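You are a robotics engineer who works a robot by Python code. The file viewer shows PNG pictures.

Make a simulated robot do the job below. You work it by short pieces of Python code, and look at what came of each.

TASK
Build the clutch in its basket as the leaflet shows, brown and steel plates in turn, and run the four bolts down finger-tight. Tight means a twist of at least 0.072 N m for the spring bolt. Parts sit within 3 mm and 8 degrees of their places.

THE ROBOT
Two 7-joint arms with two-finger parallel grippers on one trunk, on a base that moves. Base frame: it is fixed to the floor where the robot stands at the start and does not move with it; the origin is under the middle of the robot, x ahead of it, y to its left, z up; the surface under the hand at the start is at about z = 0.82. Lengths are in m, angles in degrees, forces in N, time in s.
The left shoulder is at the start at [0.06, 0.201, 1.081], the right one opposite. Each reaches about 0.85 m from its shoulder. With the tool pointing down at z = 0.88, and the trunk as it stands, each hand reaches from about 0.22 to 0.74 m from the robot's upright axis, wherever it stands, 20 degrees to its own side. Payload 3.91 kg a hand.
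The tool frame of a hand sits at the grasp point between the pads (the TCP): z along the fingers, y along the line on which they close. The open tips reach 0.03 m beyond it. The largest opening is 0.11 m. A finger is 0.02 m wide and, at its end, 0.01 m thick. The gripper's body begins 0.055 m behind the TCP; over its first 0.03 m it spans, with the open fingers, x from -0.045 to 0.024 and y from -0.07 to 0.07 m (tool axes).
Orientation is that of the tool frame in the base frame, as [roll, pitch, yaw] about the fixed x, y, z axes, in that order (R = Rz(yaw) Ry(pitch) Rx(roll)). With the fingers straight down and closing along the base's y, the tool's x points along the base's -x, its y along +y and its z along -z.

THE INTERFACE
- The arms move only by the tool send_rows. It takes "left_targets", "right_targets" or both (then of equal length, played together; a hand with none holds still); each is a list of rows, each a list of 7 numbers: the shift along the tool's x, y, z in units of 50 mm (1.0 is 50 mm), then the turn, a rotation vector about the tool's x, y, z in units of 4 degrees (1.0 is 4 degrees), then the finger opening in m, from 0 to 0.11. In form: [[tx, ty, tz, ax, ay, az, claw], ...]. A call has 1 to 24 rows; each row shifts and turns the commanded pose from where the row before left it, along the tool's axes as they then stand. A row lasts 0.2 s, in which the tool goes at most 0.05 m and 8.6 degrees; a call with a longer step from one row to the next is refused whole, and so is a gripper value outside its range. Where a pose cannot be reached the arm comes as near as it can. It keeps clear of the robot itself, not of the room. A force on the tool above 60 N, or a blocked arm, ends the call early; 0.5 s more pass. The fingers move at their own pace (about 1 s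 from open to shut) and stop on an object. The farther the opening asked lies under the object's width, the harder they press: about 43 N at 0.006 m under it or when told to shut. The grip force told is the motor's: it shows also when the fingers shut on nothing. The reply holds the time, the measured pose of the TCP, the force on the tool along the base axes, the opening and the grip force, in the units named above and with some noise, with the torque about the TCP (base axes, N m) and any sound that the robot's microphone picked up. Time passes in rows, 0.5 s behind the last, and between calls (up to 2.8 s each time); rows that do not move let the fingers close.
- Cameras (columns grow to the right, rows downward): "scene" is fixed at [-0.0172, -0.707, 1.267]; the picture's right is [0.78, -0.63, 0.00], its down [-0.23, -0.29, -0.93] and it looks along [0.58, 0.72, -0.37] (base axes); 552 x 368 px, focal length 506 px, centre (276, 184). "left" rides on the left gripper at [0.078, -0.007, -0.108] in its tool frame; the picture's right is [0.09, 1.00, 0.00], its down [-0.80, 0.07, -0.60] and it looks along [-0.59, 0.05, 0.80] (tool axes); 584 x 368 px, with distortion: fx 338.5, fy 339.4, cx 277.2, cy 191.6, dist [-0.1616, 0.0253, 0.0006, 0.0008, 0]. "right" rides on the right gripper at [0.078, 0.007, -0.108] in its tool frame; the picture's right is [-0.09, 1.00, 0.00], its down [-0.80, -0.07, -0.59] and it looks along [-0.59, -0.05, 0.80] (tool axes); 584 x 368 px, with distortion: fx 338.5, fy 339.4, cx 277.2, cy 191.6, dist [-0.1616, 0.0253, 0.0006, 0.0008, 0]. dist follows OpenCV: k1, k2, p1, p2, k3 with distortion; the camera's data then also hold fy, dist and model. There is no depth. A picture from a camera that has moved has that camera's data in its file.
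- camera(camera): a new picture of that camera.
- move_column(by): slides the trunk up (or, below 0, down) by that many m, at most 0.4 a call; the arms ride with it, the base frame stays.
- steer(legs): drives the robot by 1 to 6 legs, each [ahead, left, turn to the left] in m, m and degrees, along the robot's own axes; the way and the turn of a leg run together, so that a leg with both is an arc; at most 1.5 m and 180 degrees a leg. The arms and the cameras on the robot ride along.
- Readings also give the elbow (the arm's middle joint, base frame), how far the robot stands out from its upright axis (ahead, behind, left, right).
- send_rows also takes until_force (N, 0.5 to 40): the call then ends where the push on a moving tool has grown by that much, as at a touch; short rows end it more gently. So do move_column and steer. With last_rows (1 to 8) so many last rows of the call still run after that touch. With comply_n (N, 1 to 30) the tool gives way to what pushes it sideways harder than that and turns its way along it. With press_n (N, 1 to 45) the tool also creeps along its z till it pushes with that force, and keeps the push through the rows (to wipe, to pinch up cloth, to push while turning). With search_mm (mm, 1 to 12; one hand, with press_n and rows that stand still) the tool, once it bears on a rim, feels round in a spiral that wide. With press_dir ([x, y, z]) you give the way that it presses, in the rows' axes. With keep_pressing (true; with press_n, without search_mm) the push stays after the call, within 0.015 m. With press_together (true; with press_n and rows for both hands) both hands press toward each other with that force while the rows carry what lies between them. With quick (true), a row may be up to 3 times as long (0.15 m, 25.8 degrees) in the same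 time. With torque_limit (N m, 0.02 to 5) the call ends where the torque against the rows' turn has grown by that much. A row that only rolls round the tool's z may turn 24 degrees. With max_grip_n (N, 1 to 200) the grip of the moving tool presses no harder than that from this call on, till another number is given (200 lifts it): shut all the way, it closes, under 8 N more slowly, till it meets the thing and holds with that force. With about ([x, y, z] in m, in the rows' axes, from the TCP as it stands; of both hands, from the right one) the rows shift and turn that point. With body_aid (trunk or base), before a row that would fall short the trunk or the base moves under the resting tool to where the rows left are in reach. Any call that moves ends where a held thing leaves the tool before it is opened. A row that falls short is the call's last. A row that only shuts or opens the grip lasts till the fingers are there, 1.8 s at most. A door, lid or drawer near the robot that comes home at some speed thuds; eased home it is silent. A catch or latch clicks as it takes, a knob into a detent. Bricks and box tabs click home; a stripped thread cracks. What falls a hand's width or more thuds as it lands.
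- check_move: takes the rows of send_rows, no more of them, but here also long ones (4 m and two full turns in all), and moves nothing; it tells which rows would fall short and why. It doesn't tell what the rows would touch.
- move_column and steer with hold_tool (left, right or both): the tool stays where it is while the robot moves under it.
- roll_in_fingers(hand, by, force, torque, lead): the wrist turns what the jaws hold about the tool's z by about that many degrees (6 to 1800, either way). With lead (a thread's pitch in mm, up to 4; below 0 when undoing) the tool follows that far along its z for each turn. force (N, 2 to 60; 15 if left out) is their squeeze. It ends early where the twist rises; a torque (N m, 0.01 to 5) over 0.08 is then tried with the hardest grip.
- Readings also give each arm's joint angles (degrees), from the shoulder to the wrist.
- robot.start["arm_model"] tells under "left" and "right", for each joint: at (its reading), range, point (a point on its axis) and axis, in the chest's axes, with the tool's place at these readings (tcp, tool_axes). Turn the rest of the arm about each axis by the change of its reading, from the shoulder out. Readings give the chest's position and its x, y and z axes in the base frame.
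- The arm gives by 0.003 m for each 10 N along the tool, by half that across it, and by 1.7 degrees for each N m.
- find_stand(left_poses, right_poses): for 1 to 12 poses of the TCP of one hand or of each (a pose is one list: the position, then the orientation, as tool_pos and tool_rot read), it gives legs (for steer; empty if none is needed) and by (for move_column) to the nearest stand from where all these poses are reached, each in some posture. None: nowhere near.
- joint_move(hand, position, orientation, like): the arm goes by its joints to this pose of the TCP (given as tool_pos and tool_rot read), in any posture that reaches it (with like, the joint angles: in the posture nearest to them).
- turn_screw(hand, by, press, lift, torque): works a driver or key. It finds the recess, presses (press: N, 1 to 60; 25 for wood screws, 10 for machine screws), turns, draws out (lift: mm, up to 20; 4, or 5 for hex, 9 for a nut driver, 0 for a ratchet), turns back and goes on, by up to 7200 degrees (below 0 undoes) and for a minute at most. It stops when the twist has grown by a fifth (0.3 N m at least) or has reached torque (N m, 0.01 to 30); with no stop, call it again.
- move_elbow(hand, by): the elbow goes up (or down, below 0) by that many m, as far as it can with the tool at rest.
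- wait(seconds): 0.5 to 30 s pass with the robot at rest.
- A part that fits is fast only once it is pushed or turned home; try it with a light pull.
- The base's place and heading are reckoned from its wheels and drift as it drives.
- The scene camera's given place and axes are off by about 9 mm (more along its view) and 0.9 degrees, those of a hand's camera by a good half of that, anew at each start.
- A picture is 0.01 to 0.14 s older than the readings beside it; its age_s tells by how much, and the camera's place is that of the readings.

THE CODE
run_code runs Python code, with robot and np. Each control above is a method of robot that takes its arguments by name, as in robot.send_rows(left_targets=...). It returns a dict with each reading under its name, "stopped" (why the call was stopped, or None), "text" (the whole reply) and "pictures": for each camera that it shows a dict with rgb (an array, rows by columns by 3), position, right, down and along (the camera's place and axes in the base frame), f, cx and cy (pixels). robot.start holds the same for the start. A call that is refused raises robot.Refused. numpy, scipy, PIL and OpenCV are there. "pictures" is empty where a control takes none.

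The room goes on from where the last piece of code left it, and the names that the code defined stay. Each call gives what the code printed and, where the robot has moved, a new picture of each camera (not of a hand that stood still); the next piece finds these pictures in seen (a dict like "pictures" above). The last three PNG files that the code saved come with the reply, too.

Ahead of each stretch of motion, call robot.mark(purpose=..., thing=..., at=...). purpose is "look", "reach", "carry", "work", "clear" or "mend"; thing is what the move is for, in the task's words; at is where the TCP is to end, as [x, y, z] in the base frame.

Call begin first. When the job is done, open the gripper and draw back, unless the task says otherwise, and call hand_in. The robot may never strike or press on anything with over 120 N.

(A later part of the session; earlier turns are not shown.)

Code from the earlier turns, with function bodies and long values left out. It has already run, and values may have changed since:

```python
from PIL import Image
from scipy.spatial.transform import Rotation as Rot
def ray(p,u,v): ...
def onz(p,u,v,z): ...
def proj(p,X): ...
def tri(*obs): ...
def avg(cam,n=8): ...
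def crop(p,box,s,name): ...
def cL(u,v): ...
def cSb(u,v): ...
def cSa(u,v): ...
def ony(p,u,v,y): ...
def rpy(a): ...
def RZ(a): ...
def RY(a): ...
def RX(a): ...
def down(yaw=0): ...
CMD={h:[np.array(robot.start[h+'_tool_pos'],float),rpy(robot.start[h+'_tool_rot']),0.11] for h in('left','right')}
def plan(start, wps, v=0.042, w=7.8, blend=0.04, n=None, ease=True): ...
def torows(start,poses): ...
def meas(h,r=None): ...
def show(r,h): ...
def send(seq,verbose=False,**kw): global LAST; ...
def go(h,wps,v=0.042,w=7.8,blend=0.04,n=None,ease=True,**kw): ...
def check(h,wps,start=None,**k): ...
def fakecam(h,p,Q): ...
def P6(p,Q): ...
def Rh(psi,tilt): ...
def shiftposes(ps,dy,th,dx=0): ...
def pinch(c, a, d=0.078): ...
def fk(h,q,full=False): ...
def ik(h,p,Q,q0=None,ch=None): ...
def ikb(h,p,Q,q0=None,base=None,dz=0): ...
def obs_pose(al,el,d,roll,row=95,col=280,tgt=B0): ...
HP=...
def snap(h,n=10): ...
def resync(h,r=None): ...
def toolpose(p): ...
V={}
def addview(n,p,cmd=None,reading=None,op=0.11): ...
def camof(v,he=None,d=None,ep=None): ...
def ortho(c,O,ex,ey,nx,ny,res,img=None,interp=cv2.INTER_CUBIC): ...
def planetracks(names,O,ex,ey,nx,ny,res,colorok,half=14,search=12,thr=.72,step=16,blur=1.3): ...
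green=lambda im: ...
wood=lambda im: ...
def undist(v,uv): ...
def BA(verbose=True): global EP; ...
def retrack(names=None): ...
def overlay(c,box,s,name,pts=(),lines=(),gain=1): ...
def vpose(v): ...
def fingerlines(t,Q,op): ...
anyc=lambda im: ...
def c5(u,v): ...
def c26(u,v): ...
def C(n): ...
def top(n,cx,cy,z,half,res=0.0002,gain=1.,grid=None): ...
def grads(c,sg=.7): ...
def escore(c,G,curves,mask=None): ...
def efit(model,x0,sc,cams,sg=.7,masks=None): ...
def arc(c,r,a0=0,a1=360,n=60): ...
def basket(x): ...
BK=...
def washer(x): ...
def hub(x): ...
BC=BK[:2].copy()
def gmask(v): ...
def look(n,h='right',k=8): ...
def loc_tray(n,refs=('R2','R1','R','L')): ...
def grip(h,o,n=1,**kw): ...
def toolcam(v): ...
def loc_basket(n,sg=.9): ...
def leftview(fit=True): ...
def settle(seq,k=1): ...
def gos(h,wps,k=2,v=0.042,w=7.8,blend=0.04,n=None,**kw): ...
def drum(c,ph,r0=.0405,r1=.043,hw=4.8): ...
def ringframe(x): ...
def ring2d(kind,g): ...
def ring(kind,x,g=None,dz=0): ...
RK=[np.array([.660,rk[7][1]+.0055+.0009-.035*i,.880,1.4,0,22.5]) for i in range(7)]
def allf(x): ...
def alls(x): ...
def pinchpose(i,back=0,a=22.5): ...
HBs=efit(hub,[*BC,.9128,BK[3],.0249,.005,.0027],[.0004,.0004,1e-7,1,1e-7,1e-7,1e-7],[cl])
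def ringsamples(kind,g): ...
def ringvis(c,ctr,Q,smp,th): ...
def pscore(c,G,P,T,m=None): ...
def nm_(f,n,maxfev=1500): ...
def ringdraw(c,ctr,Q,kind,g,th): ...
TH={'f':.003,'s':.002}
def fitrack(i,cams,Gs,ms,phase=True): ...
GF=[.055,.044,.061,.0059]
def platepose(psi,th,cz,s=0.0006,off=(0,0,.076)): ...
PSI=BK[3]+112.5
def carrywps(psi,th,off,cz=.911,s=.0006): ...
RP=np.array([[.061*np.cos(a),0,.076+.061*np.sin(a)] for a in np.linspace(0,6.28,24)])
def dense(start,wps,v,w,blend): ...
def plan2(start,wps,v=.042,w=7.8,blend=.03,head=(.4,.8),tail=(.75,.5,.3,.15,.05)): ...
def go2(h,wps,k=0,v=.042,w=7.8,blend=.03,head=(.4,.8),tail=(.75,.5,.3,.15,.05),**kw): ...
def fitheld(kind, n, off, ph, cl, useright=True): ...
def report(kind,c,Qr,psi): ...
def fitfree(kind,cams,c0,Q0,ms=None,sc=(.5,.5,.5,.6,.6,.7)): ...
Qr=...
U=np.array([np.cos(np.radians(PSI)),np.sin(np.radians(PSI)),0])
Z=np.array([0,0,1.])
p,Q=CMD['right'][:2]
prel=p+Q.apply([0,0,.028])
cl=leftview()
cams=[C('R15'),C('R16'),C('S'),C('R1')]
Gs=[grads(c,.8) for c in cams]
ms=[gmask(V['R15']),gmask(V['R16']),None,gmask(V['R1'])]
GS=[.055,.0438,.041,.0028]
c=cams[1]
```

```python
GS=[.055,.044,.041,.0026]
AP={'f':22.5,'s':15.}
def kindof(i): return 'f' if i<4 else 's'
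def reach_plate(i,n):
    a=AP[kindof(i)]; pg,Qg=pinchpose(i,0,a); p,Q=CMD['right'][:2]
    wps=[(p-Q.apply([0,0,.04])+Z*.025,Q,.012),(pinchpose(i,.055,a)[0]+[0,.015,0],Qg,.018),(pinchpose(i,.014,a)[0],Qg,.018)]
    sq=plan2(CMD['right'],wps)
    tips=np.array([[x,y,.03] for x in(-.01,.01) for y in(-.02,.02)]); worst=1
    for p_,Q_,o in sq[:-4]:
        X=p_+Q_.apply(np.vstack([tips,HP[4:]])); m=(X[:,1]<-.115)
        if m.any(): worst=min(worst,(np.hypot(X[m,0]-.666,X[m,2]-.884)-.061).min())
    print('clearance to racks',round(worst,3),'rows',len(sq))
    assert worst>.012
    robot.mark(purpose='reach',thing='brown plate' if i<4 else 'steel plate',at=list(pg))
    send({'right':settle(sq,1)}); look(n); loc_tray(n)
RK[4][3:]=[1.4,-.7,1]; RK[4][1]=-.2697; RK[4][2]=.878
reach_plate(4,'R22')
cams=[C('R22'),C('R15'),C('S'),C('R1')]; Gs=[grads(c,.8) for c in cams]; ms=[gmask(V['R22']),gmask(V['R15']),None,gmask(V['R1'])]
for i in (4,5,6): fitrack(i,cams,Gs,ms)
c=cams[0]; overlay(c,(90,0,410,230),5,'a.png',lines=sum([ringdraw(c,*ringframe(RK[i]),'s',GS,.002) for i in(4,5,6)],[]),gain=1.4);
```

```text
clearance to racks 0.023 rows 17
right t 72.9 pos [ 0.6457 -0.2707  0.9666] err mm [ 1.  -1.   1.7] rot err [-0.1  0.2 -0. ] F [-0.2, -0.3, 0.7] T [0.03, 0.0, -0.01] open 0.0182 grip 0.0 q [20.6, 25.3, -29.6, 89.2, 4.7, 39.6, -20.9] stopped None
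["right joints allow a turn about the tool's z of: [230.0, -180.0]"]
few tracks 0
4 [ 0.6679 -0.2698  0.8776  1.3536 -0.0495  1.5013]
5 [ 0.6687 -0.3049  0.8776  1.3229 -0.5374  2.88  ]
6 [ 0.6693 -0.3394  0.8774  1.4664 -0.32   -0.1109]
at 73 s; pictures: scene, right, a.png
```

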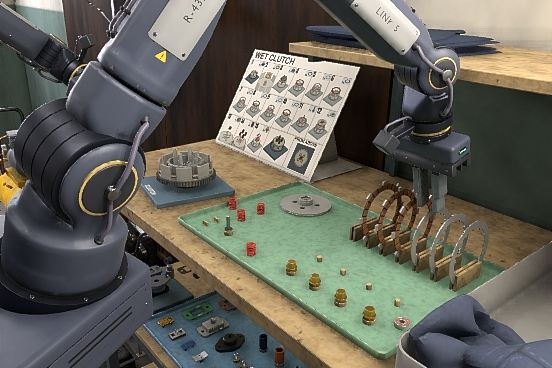

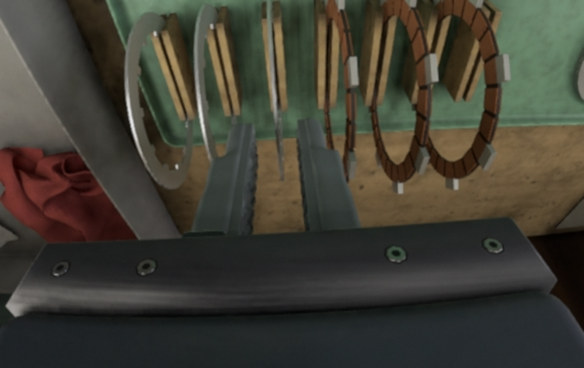

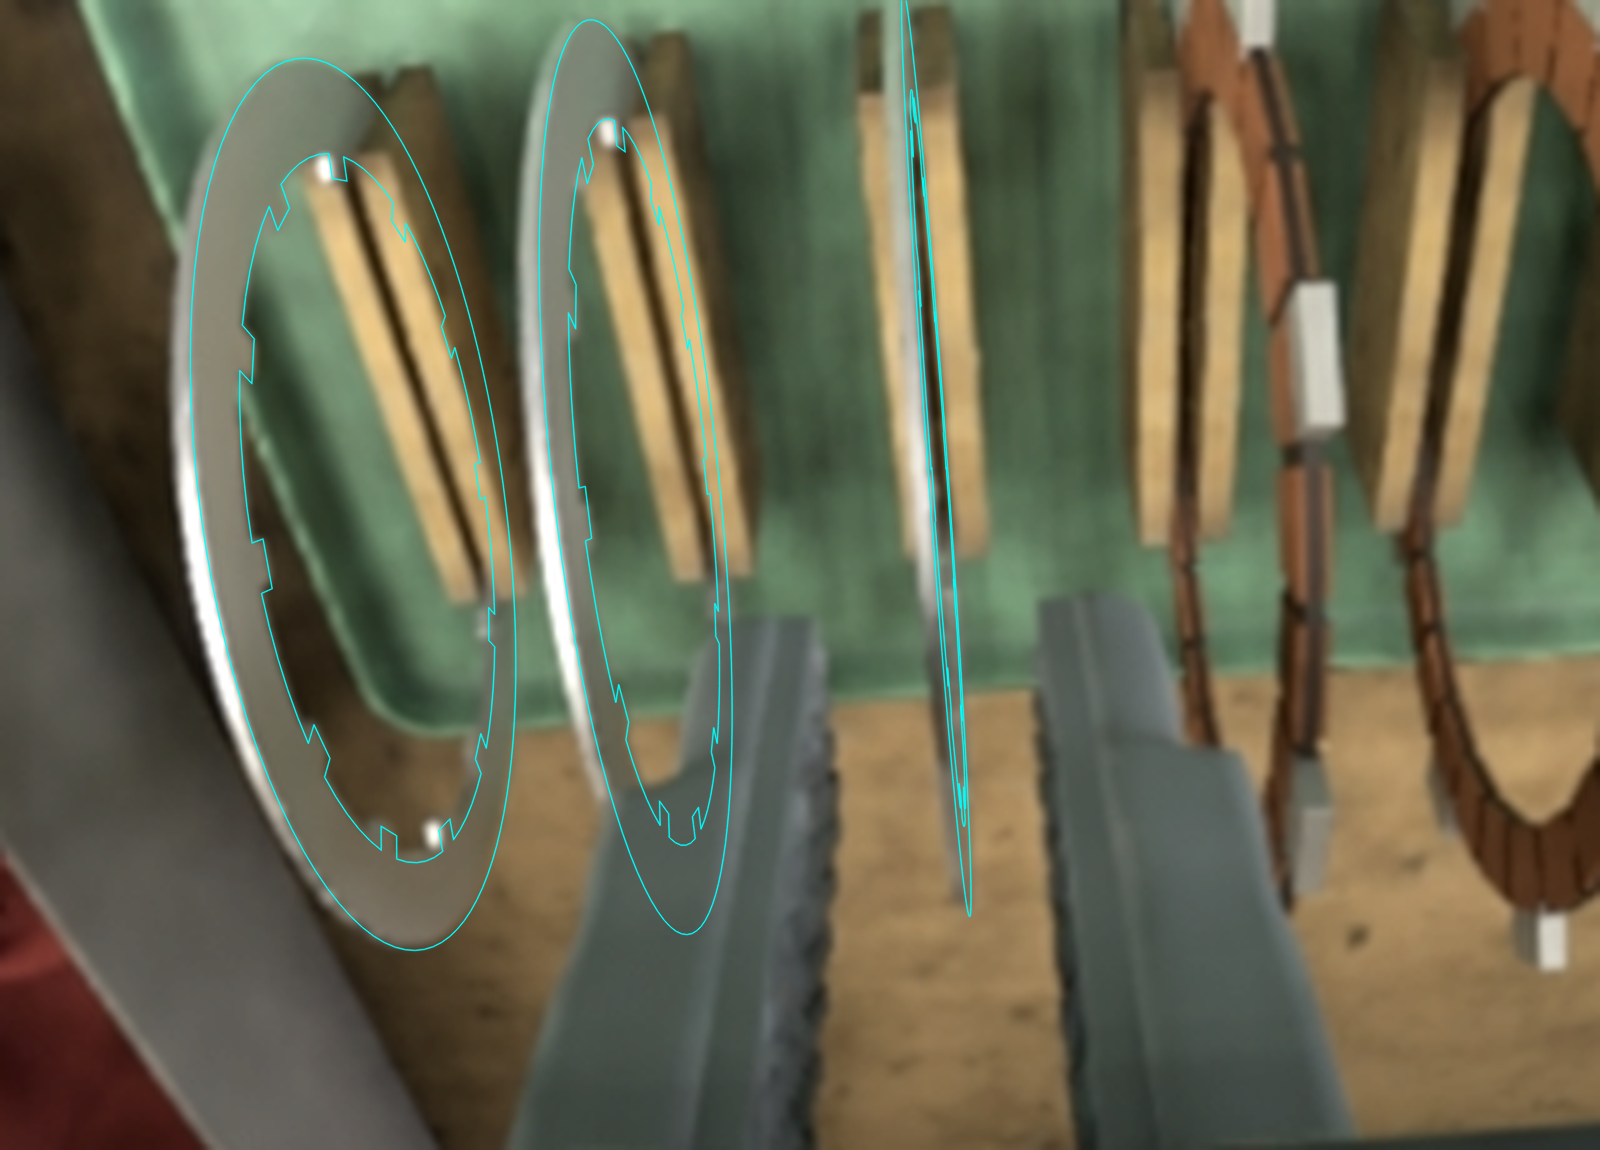

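```python
GS=[.0547,.044,.041,.0026]
def take_plate(i,n):
    k=kindof(i); pg,Qg=pinchpose(i,0,AP[k])
    gos('right',[(pg,Qg,.013)],k=0,v=.008); r=grip('right',0.0); look(n)
    assert r['right_opening']>0.0003 or r['right_grasp_force']>20
def phase_in_tool(i):  # feature phase of the ring in the frame Q*RX(-90)
    Qg=pinchpose(i,0,AP[kindof(i)])[1]; c,Qr=ringframe(RK[i]); a=(Qg*RX(-90)).inv().apply(Qr.apply([1,0,0])); per=45 if i<4 else 30
    return np.degrees(np.arctan2(a[1],a[0]))%per
def psi_for(i,ph,th=12,near=100):
    per=45 if i<4 else 30; tgt=BK[3] if i<4 else HBs[3]; a=(Rh(near,0)*RX(-90)*RZ(ph)).apply([1,0,0])
    return near-((np.degrees(np.arctan2(a[1],a[0]))-tgt+per/2)%per-per/2)
def carry_plate(i,psi,th,off,s,cz=.910):
    p0,Q0=CMD['right'][:2]; p,Q=platepose(psi,th,cz,s,off); ax=RZ(1.4).apply([1,0,0])
    wps=[(p0+Z*.045-ax*.012,Q0,0)]
    left=[j for j in range(7) if j not in USED and j<i]
    if left: wps+=[(p0+Z*.10-ax*.09,Q0,0)]
    wps+=[(np.array([.555,.05,1.0]),Q,0),(p+[0,-.003,.045],Q,0),(p,Q,0)]
    sq=plan2(CMD['right'],wps,blend=.025); worst=1
    for p_,Q_,o in sq:
        X=p_+Q_.apply(RP*[1 if i<4 else .9,1,1])
        for j in range(7):
            if j!=i and j not in USED:
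                worst=min(worst,np.hypot(np.maximum(0,np.hypot(X[:,0]-RK[j][0],X[:,2]-RK[j][2])-.061),X[:,1]-RK[j][1]).min())
    print('clearance',round(worst,3),len(sq)); assert worst>.015
    print(robot.check_move(right_targets=torows(CMD['right'],sq[:24]))['text'])
    robot.mark(purpose='carry',thing='brown plate' if i<4 else 'steel plate',at=list(platepose(psi,th,.894,s,off)[0]))
    send({'right':settle(sq,1)}); USED.append(i)
def inspect(k,n,off,ph,psi):
    global cl
    look(n); V[n]['d'][:3]=(CMD['right'][0]-V[n]['t'])*.5; loc_basket(n); cl=leftview()
    c,Qr=fitheld(k,n,off,ph,cl); d,e=report(k,c,Qr,psi); t,Q=vpose(V[n]); print('in tool',Q.inv().apply(c-t))
    overlay(cl,(170,0,350,160),6,'a.png',lines=ringdraw(cl,c,Qr,k,GF if k=='f' else GS,TH[k])); crop(cl,(170,0,350,160),6,'b.png'); return c,Qr,d,e
USED=[0]
print(phase_in_tool(0),psi_for(0,phase_in_tool(0)))
take_plate(4,'R23'); ph=phase_in_tool(4); psi=psi_for(4,ph); print(ph,psi); off=np.array([0,0,.076])
carry_plate(4,psi,12,off,.0006)
c,Qr,d,e=inspect('s','R24',off,ph,psi)
```

```text
22.5 102.6385143755661
right t 74.4 pos [ 0.6475 -0.2698  0.953 ] err mm [-0.7  0.4  1.9] rot err [ 0.  -0.1 -0. ] F [0.5, -0.1, 0.3] T [0.0, -0.01, -0.02] open 0.0182 grip 0.0 q [21.9, 26.9, -28.7, 89.3, 5.8, 37.5, -21.8] stopped None
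["right joints allow a turn about the tool's z of: [230.0, -190.0]"]
right t 74.9 pos [ 0.6473 -0.2699  0.953 ] err mm [-0.9  0.3  1.9] rot err [-0. -0. -0.] F [-0.4, 0.3, -0.3] T [0.0, -0.03, 0.01] open 0.0009 grip 43.3 q [21.9, 26.9, -28.7, 89.3, 5.8, 37.6, -21.8] stopped None
["right joints allow a turn about the tool's z of: [230.0, -190.0]"]
13.498700339307334 96.51072021695538
clearance 0.013 23
Traceback (most recent call last):
  File "code51", line 37, in <module>
    carry_plate(4,psi,12,off,.0006)
    ~~~~~~~~~~~^^^^^^^^^^^^^^^^^^^^
  File "code51", line 25, in carry_plate
    print('clearance',round(worst,3),len(sq)); assert worst>.015
                                                      ^^^^^^^^^^
AssertionError
at 75 s; pictures: scene, right
```

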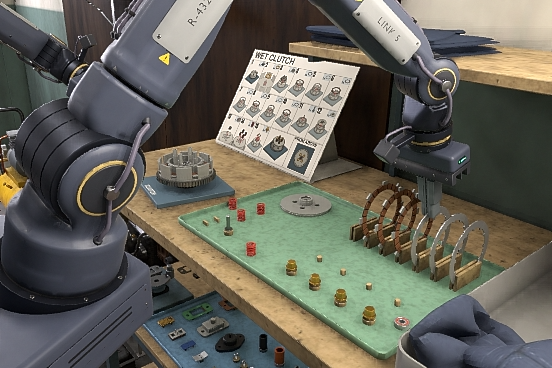

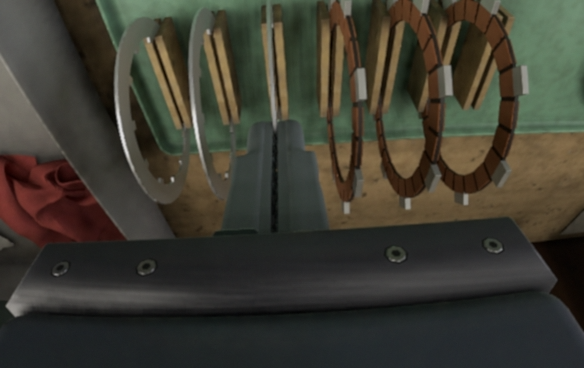

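```python
def carry_plate(i,psi,th,off,s,cz=.910):
    p0,Q0=CMD['right'][:2]; p,Q=platepose(psi,th,cz,s,off); ax=RZ(1.4).apply([1,0,0])
    wps=[(p0+Z*.045-ax*.012,Q0,0)]
    left=[j for j in range(7) if j not in USED and j<i]
    if left: wps+=[(p0+Z*.11-ax*.10,Q0,0)]
    wps+=[(np.array([.55,.05,1.0]),Q,0),(p+[0,-.003,.045],Q,0),(p,Q,0)]
    sq=plan2(CMD['right'],wps,blend=.025,v=.046,w=8.3); worst=1
    for p_,Q_,o in sq:
        X=p_+Q_.apply((RP-[0,0,.076])*(1 if i<4 else .9)+[0,0,.076])
        for j in range(7):
            if j!=i and j not in USED:
                worst=min(worst,np.hypot(np.maximum(0,np.hypot(X[:,0]-RK[j][0],X[:,2]-RK[j][2])-.061),X[:,1]-RK[j][1]).min())
    print('clearance',round(worst,3),len(sq)); assert worst>.015
    tx=robot.check_move(right_targets=torows(CMD['right'],sq[:24]))['text']; assert 'every row' in tx,tx
    robot.mark(purpose='carry',thing='brown plate' if i<4 else 'steel plate',at=list(platepose(psi,th,.894,s,off)[0]))
    send({'right':settle(sq,1)}); USED.append(i)
off=np.array([0,0,.0765])
carry_plate(4,psi,12,off,.0006)
c,Qr,d,e=inspect('s','R24',off,ph,psi)
```

```text
clearance 0.023 21
right t 79.9 pos [0.5177 0.2127 0.9283] err mm [-1.   2.3  2.4] rot err [ 0.  -0.1  0.2] F [0.0, -0.3, -1.3] T [-0.02, 0.01, 0.0] open 0.0009 grip 43.0 q [11.9, 55.1, -1.7, 97.1, 87.5, 58.5, -66.9] stopped None
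["right joints allow a turn about the tool's z of: [230.0, -100.0]"]
R24 pose [0.5181 0.2113 0.9262] -cmd mm [-0.6  0.9  0.2] rot-cmd [ 0.07 -0.07  0.03]
centre z 0.9098 along 2.77 across 0.42 mm; tilt 12.6 roll -0.8; phase err 0.74
in tool [ 0.     -0.0003  0.0779]
at 80 s; pictures: scene, right, a.png, b.png
```

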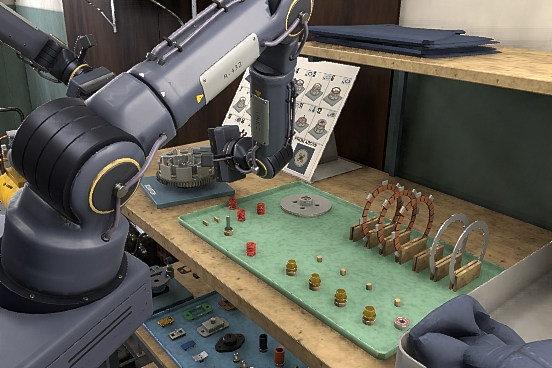

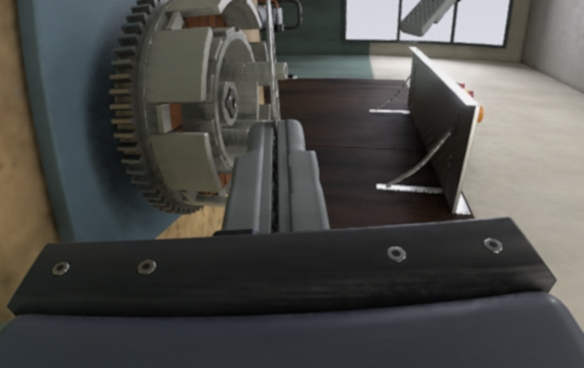

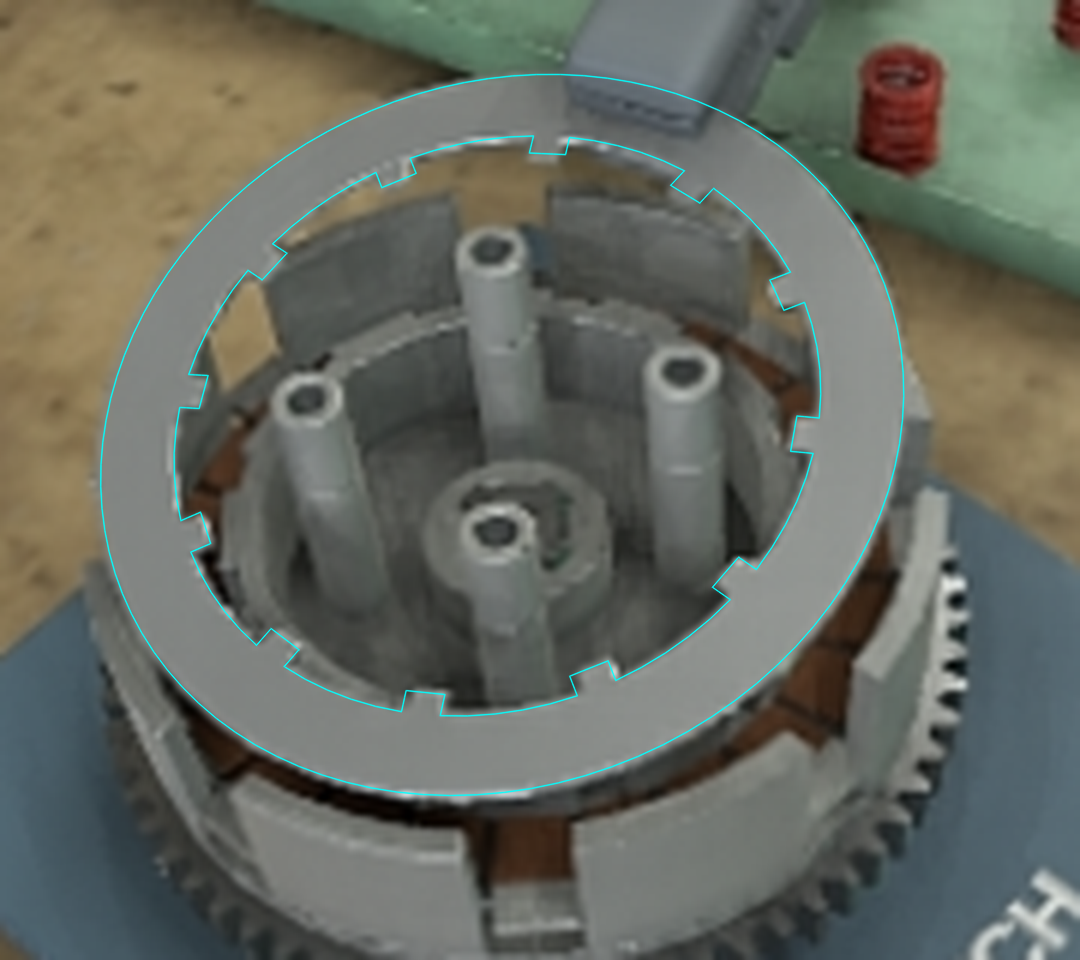

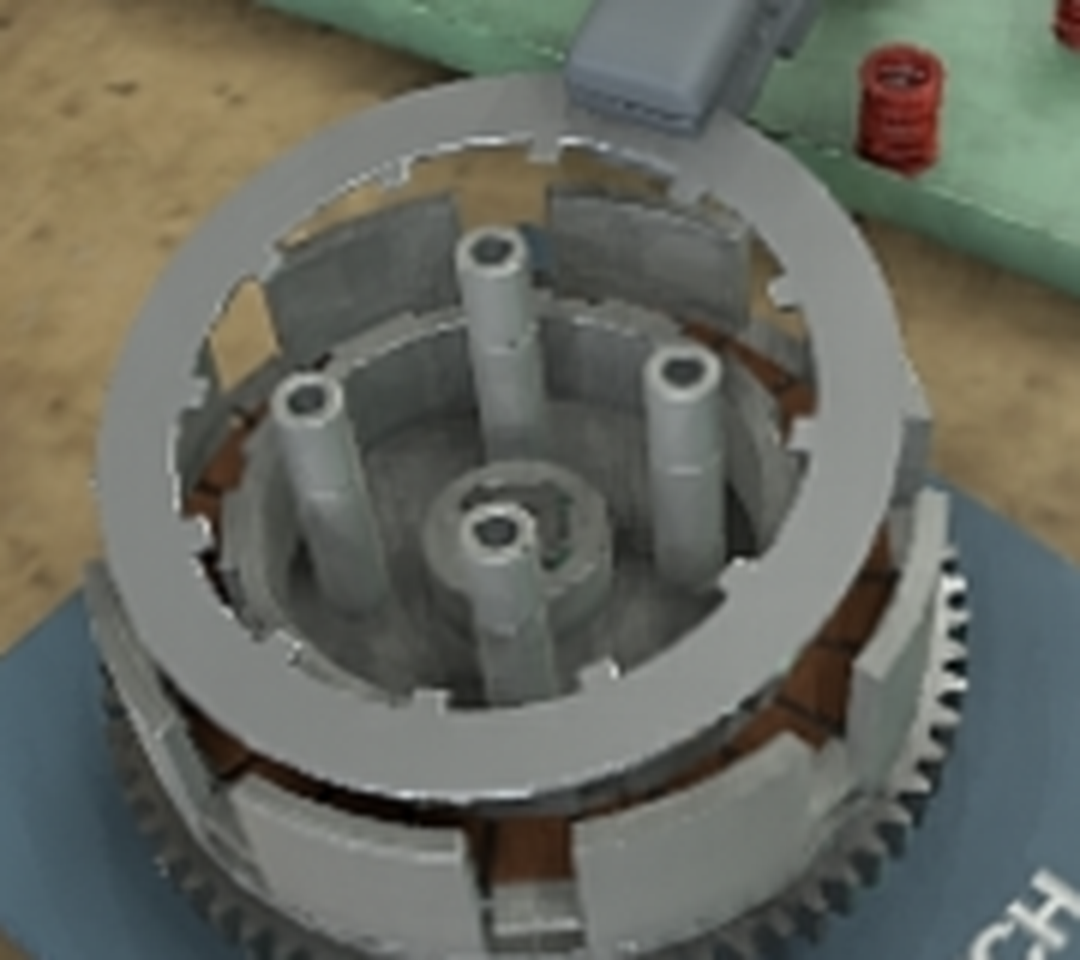

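```python
def uvec(psi): return np.array([np.cos(np.radians(psi)),np.sin(np.radians(psi)),0]),np.array([-np.sin(np.radians(psi)),np.cos(np.radians(psi)),0])
def lower(c,d,e,psi,cz,s=.0007,drift=.0004,th=None):
    u,w_=uvec(psi); p,Q=CMD['right'][:2]; dl=u*(s+drift)-np.r_[d,0]+w_*(np.r_[d,0]@w_)*.2; ctr=p+Q.apply([0,0,.077])
    Qn=RZ(-e)*Q
    pn=ctr+dl-Qn.apply([0,0,.077]); dz=cz-c[2]
    return go('right',[(pn+Z*dz*.2,Qn,0),(pn+Z*dz,Qn,0)],v=.004,ease=False,blend=0,until_force=2.5)
r=lower(c,d,e,psi,.8945)
c,Qr,d,e=inspect('s','R25',np.array([0,0,.0775]),ph-.7,psi)
```

```text
right t 81.0 pos [0.5189 0.209  0.9133] err mm [0.7 0.3 2.7] rot err [-0.  -0.   0.1] F [-0.6, -0.6, -0.4] T [-0.03, -0.01, -0.01] open 0.0009 grip 43.1 q [12.8, 56.8, -1.5, 97.1, 88.7, 58.2, -69.2] stopped None
["right joints allow a turn about the tool's z of: [240.0, -100.0]"]
R25 pose [0.5184 0.2108 0.9116] -cmd mm [0.2 2.1 1. ] rot-cmd [-0.02 -0.12 -0.01]
centre z 0.8962 along 0.89 across 0.34 mm; tilt 13.0 roll -0.3; phase err 0.62
in tool [0.0012 0.0005 0.0765]
at 81 s; pictures: scene, right, a.png, b.png
```

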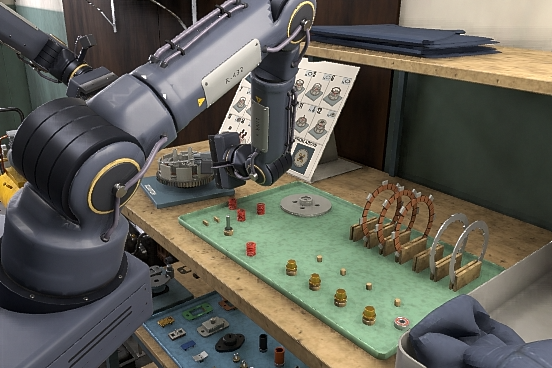

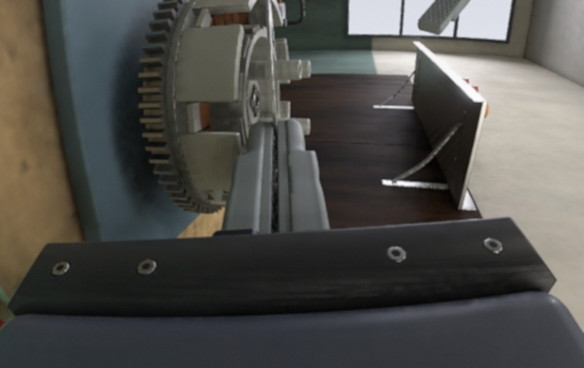

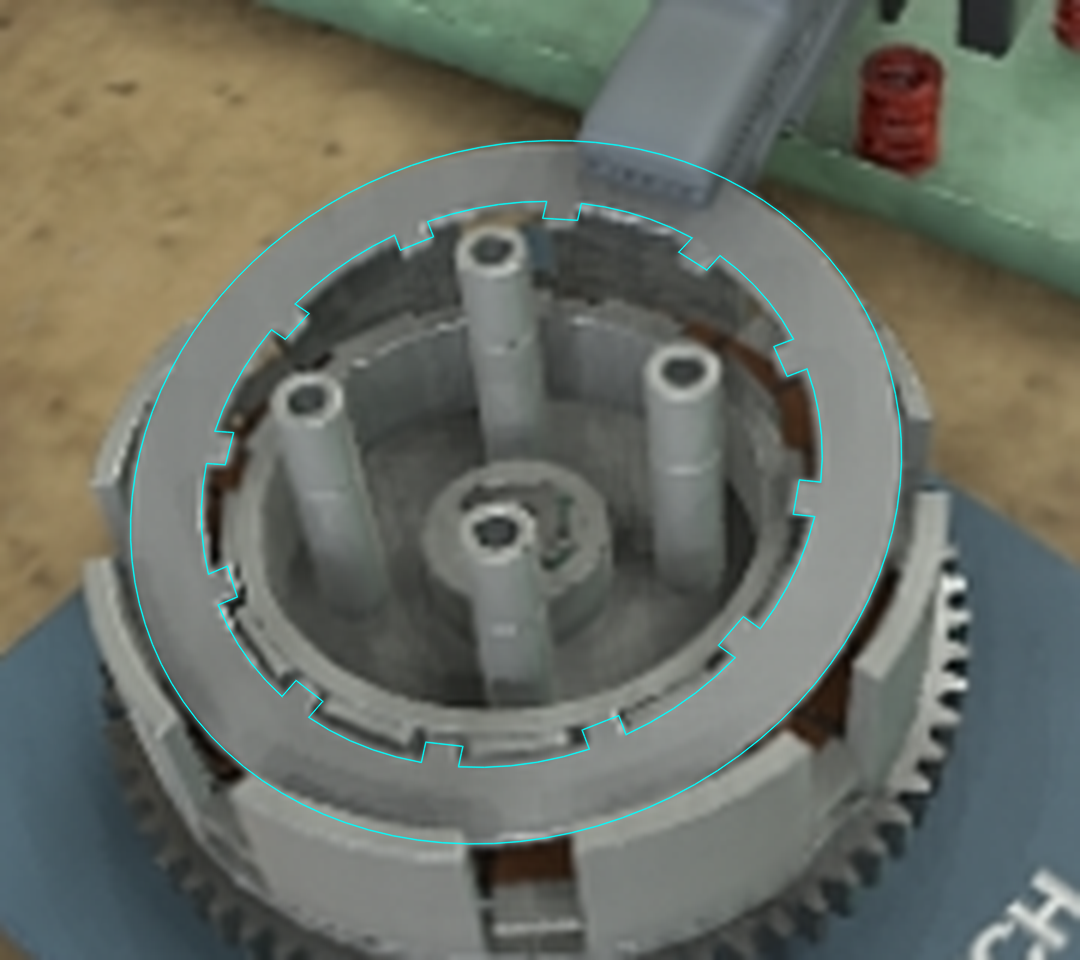

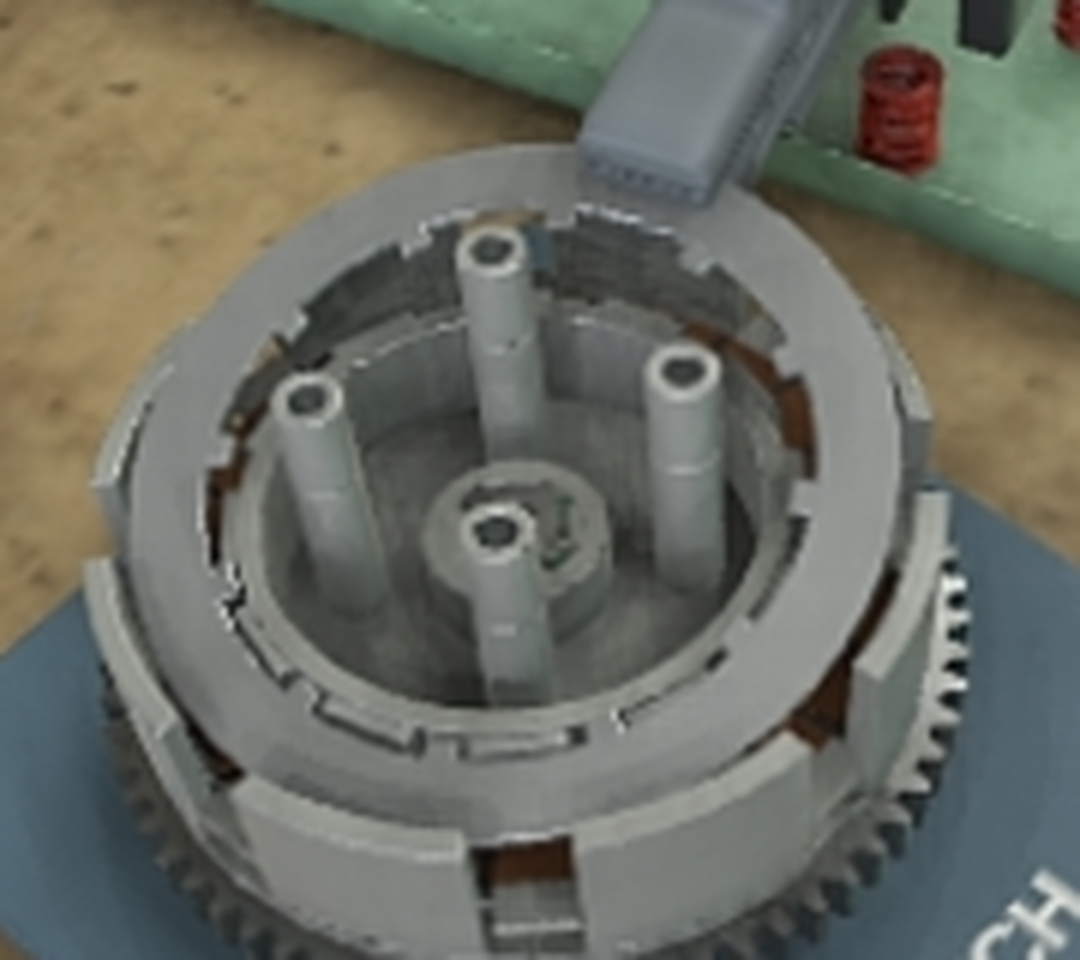

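```python
def release_plate(k,o,dz=0):
    p,Q=CMD['right'][:2]; p=p+Z*dz
    robot.mark(purpose='clear',thing='brown plate' if k=='f' else 'steel plate',at=list(p-Q.apply([0,0,.028])))
    return send({'right':[(p,Q,o)]*2+[(p-Q.apply([0,0,d]),Q,o) for d in(.003,.007,.012,.019,.028)]})
def showboth(n):
    global cl
    look(n); cl=leftview(); crop(cl,(170,10,350,170),6,'a.png'); overlay(C(n),(130,0,380,230),5,'b.png',gain=1.4)
r=release_plate('s',.0055,-.001); showboth('R26')
```

```text
right t 82.8 pos [0.5216 0.182  0.9167] err mm [0.6 0.6 1.2] rot err [-0.1 -0.   0.1] F [0.7, 0.2, -0.6] T [-0.02, 0.03, 0.01] open 0.0053 grip 0.1 q [15.2, 54.6, -2.8, 98.9, 86.1, 60.5, -68.9] stopped None
["right joints allow a turn about the tool's z of: [240.0, -100.0]"]
at 83 s; pictures: scene, right, a.png, b.png
```

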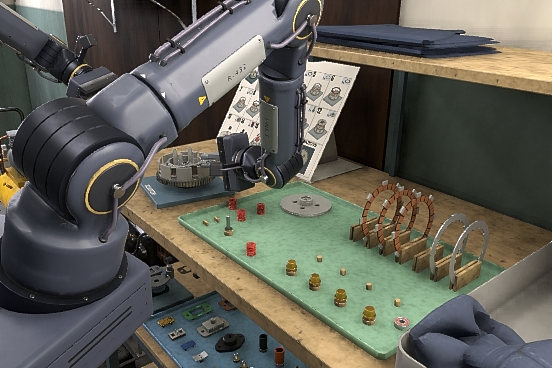

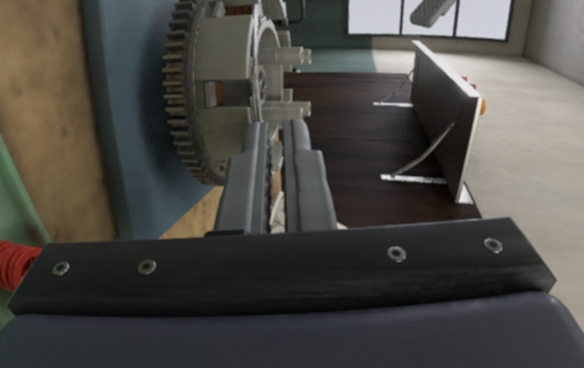

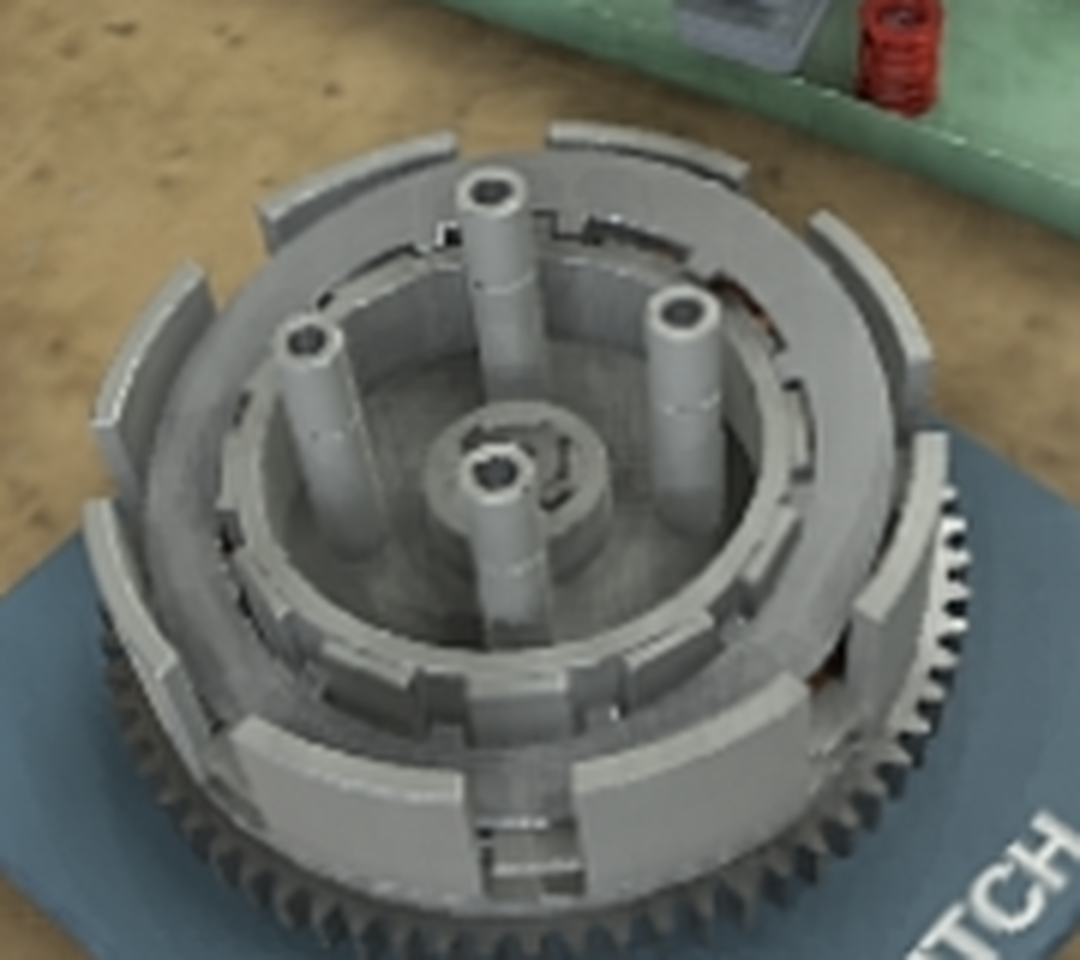

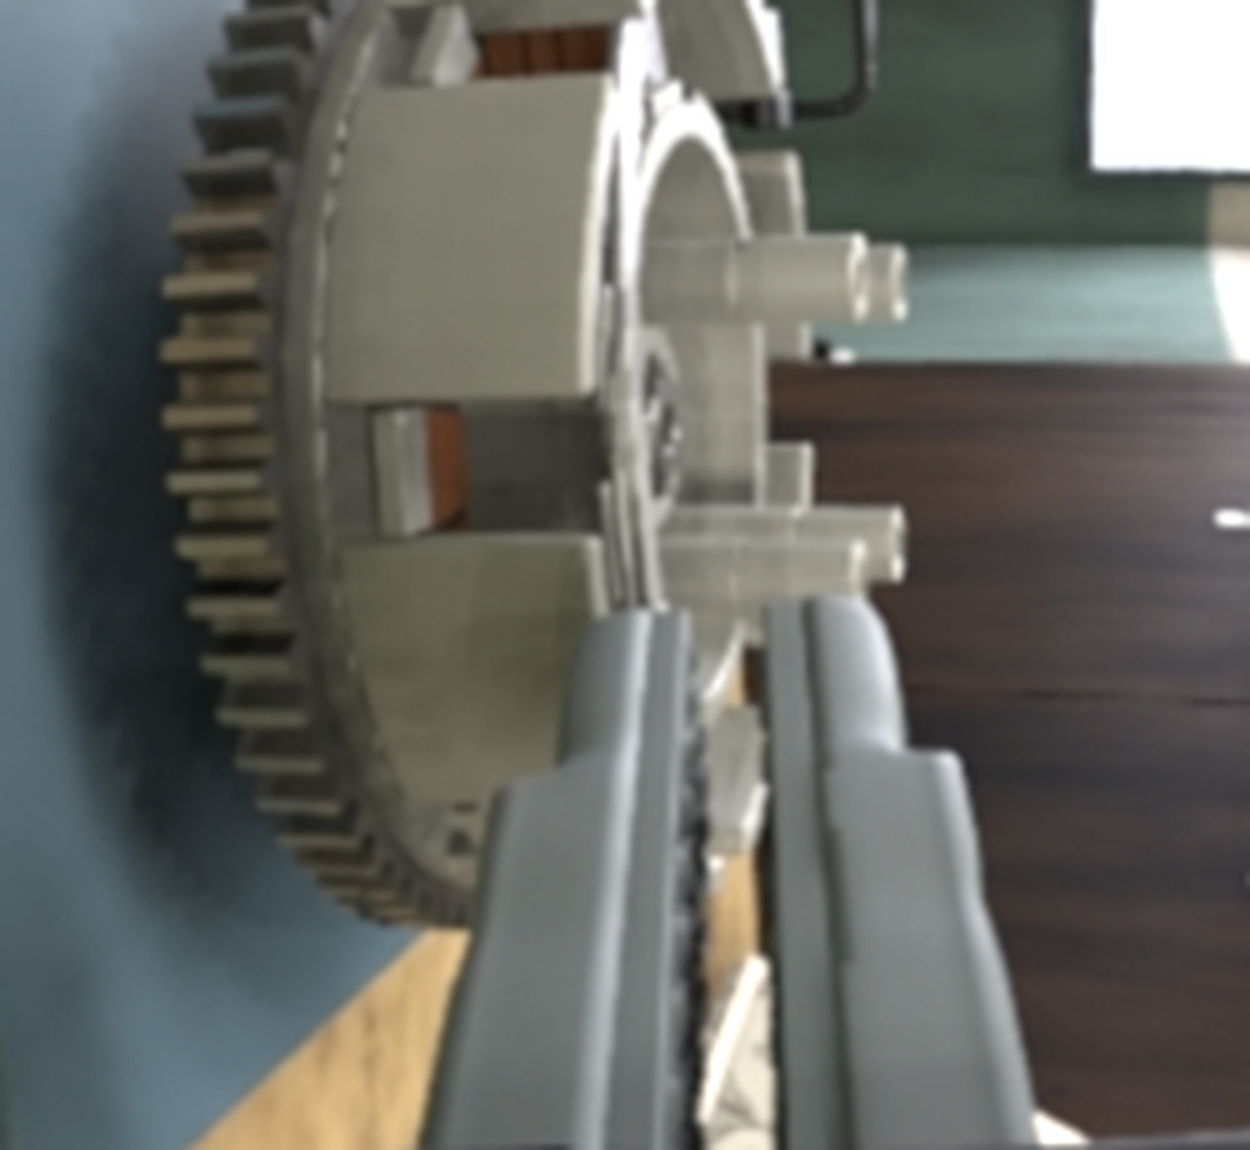

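```python
def fitlying(k,psi,ph,cl,tries,cams=None,ms=None):
    best=None
    for th,cz,s in tries:
        p_,Q_=platepose(psi,th,cz,s)
        res=fitfree(k,cams or [cl],p_+Q_.apply([0,0,.076]),Q_*RX(-90)*RZ(ph),ms); report(k,res[0],res[1],psi); print('  score',round(res[2]))
        if best is None or res[2]>best[2]: best=res
    return best
c,Qr,s=fitlying('s',psi,ph,cl,[(9,.8835,.001),(8,.883,0),(10,.884,.002)])
im=overlay(cl,(185,20,330,150),9,'a.png',lines=ringdraw(cl,c,Qr,'s',GS,.002)); crop(cl,(230,30,320,90),14,'b.png')
Image.fromarray(np.hstack([top(cl,*BC,z,.05,.00012,grid=[.039,.042]) for z in(.8886,.8906)])).save('c.png')
```

```text
centre z 0.8842 along 0.65 across -0.14 mm; tilt 9.8 roll -0.2; phase err -0.08
  score 2174
centre z 0.8841 along 0.59 across -0.18 mm; tilt 9.8 roll -0.1; phase err -0.07
  score 2174
centre z 0.8838 along 0.30 across -0.40 mm; tilt 10.3 roll 0.6; phase err -0.06
  score 2181
at 83 s; pictures: a.png, b.png, c.png
```

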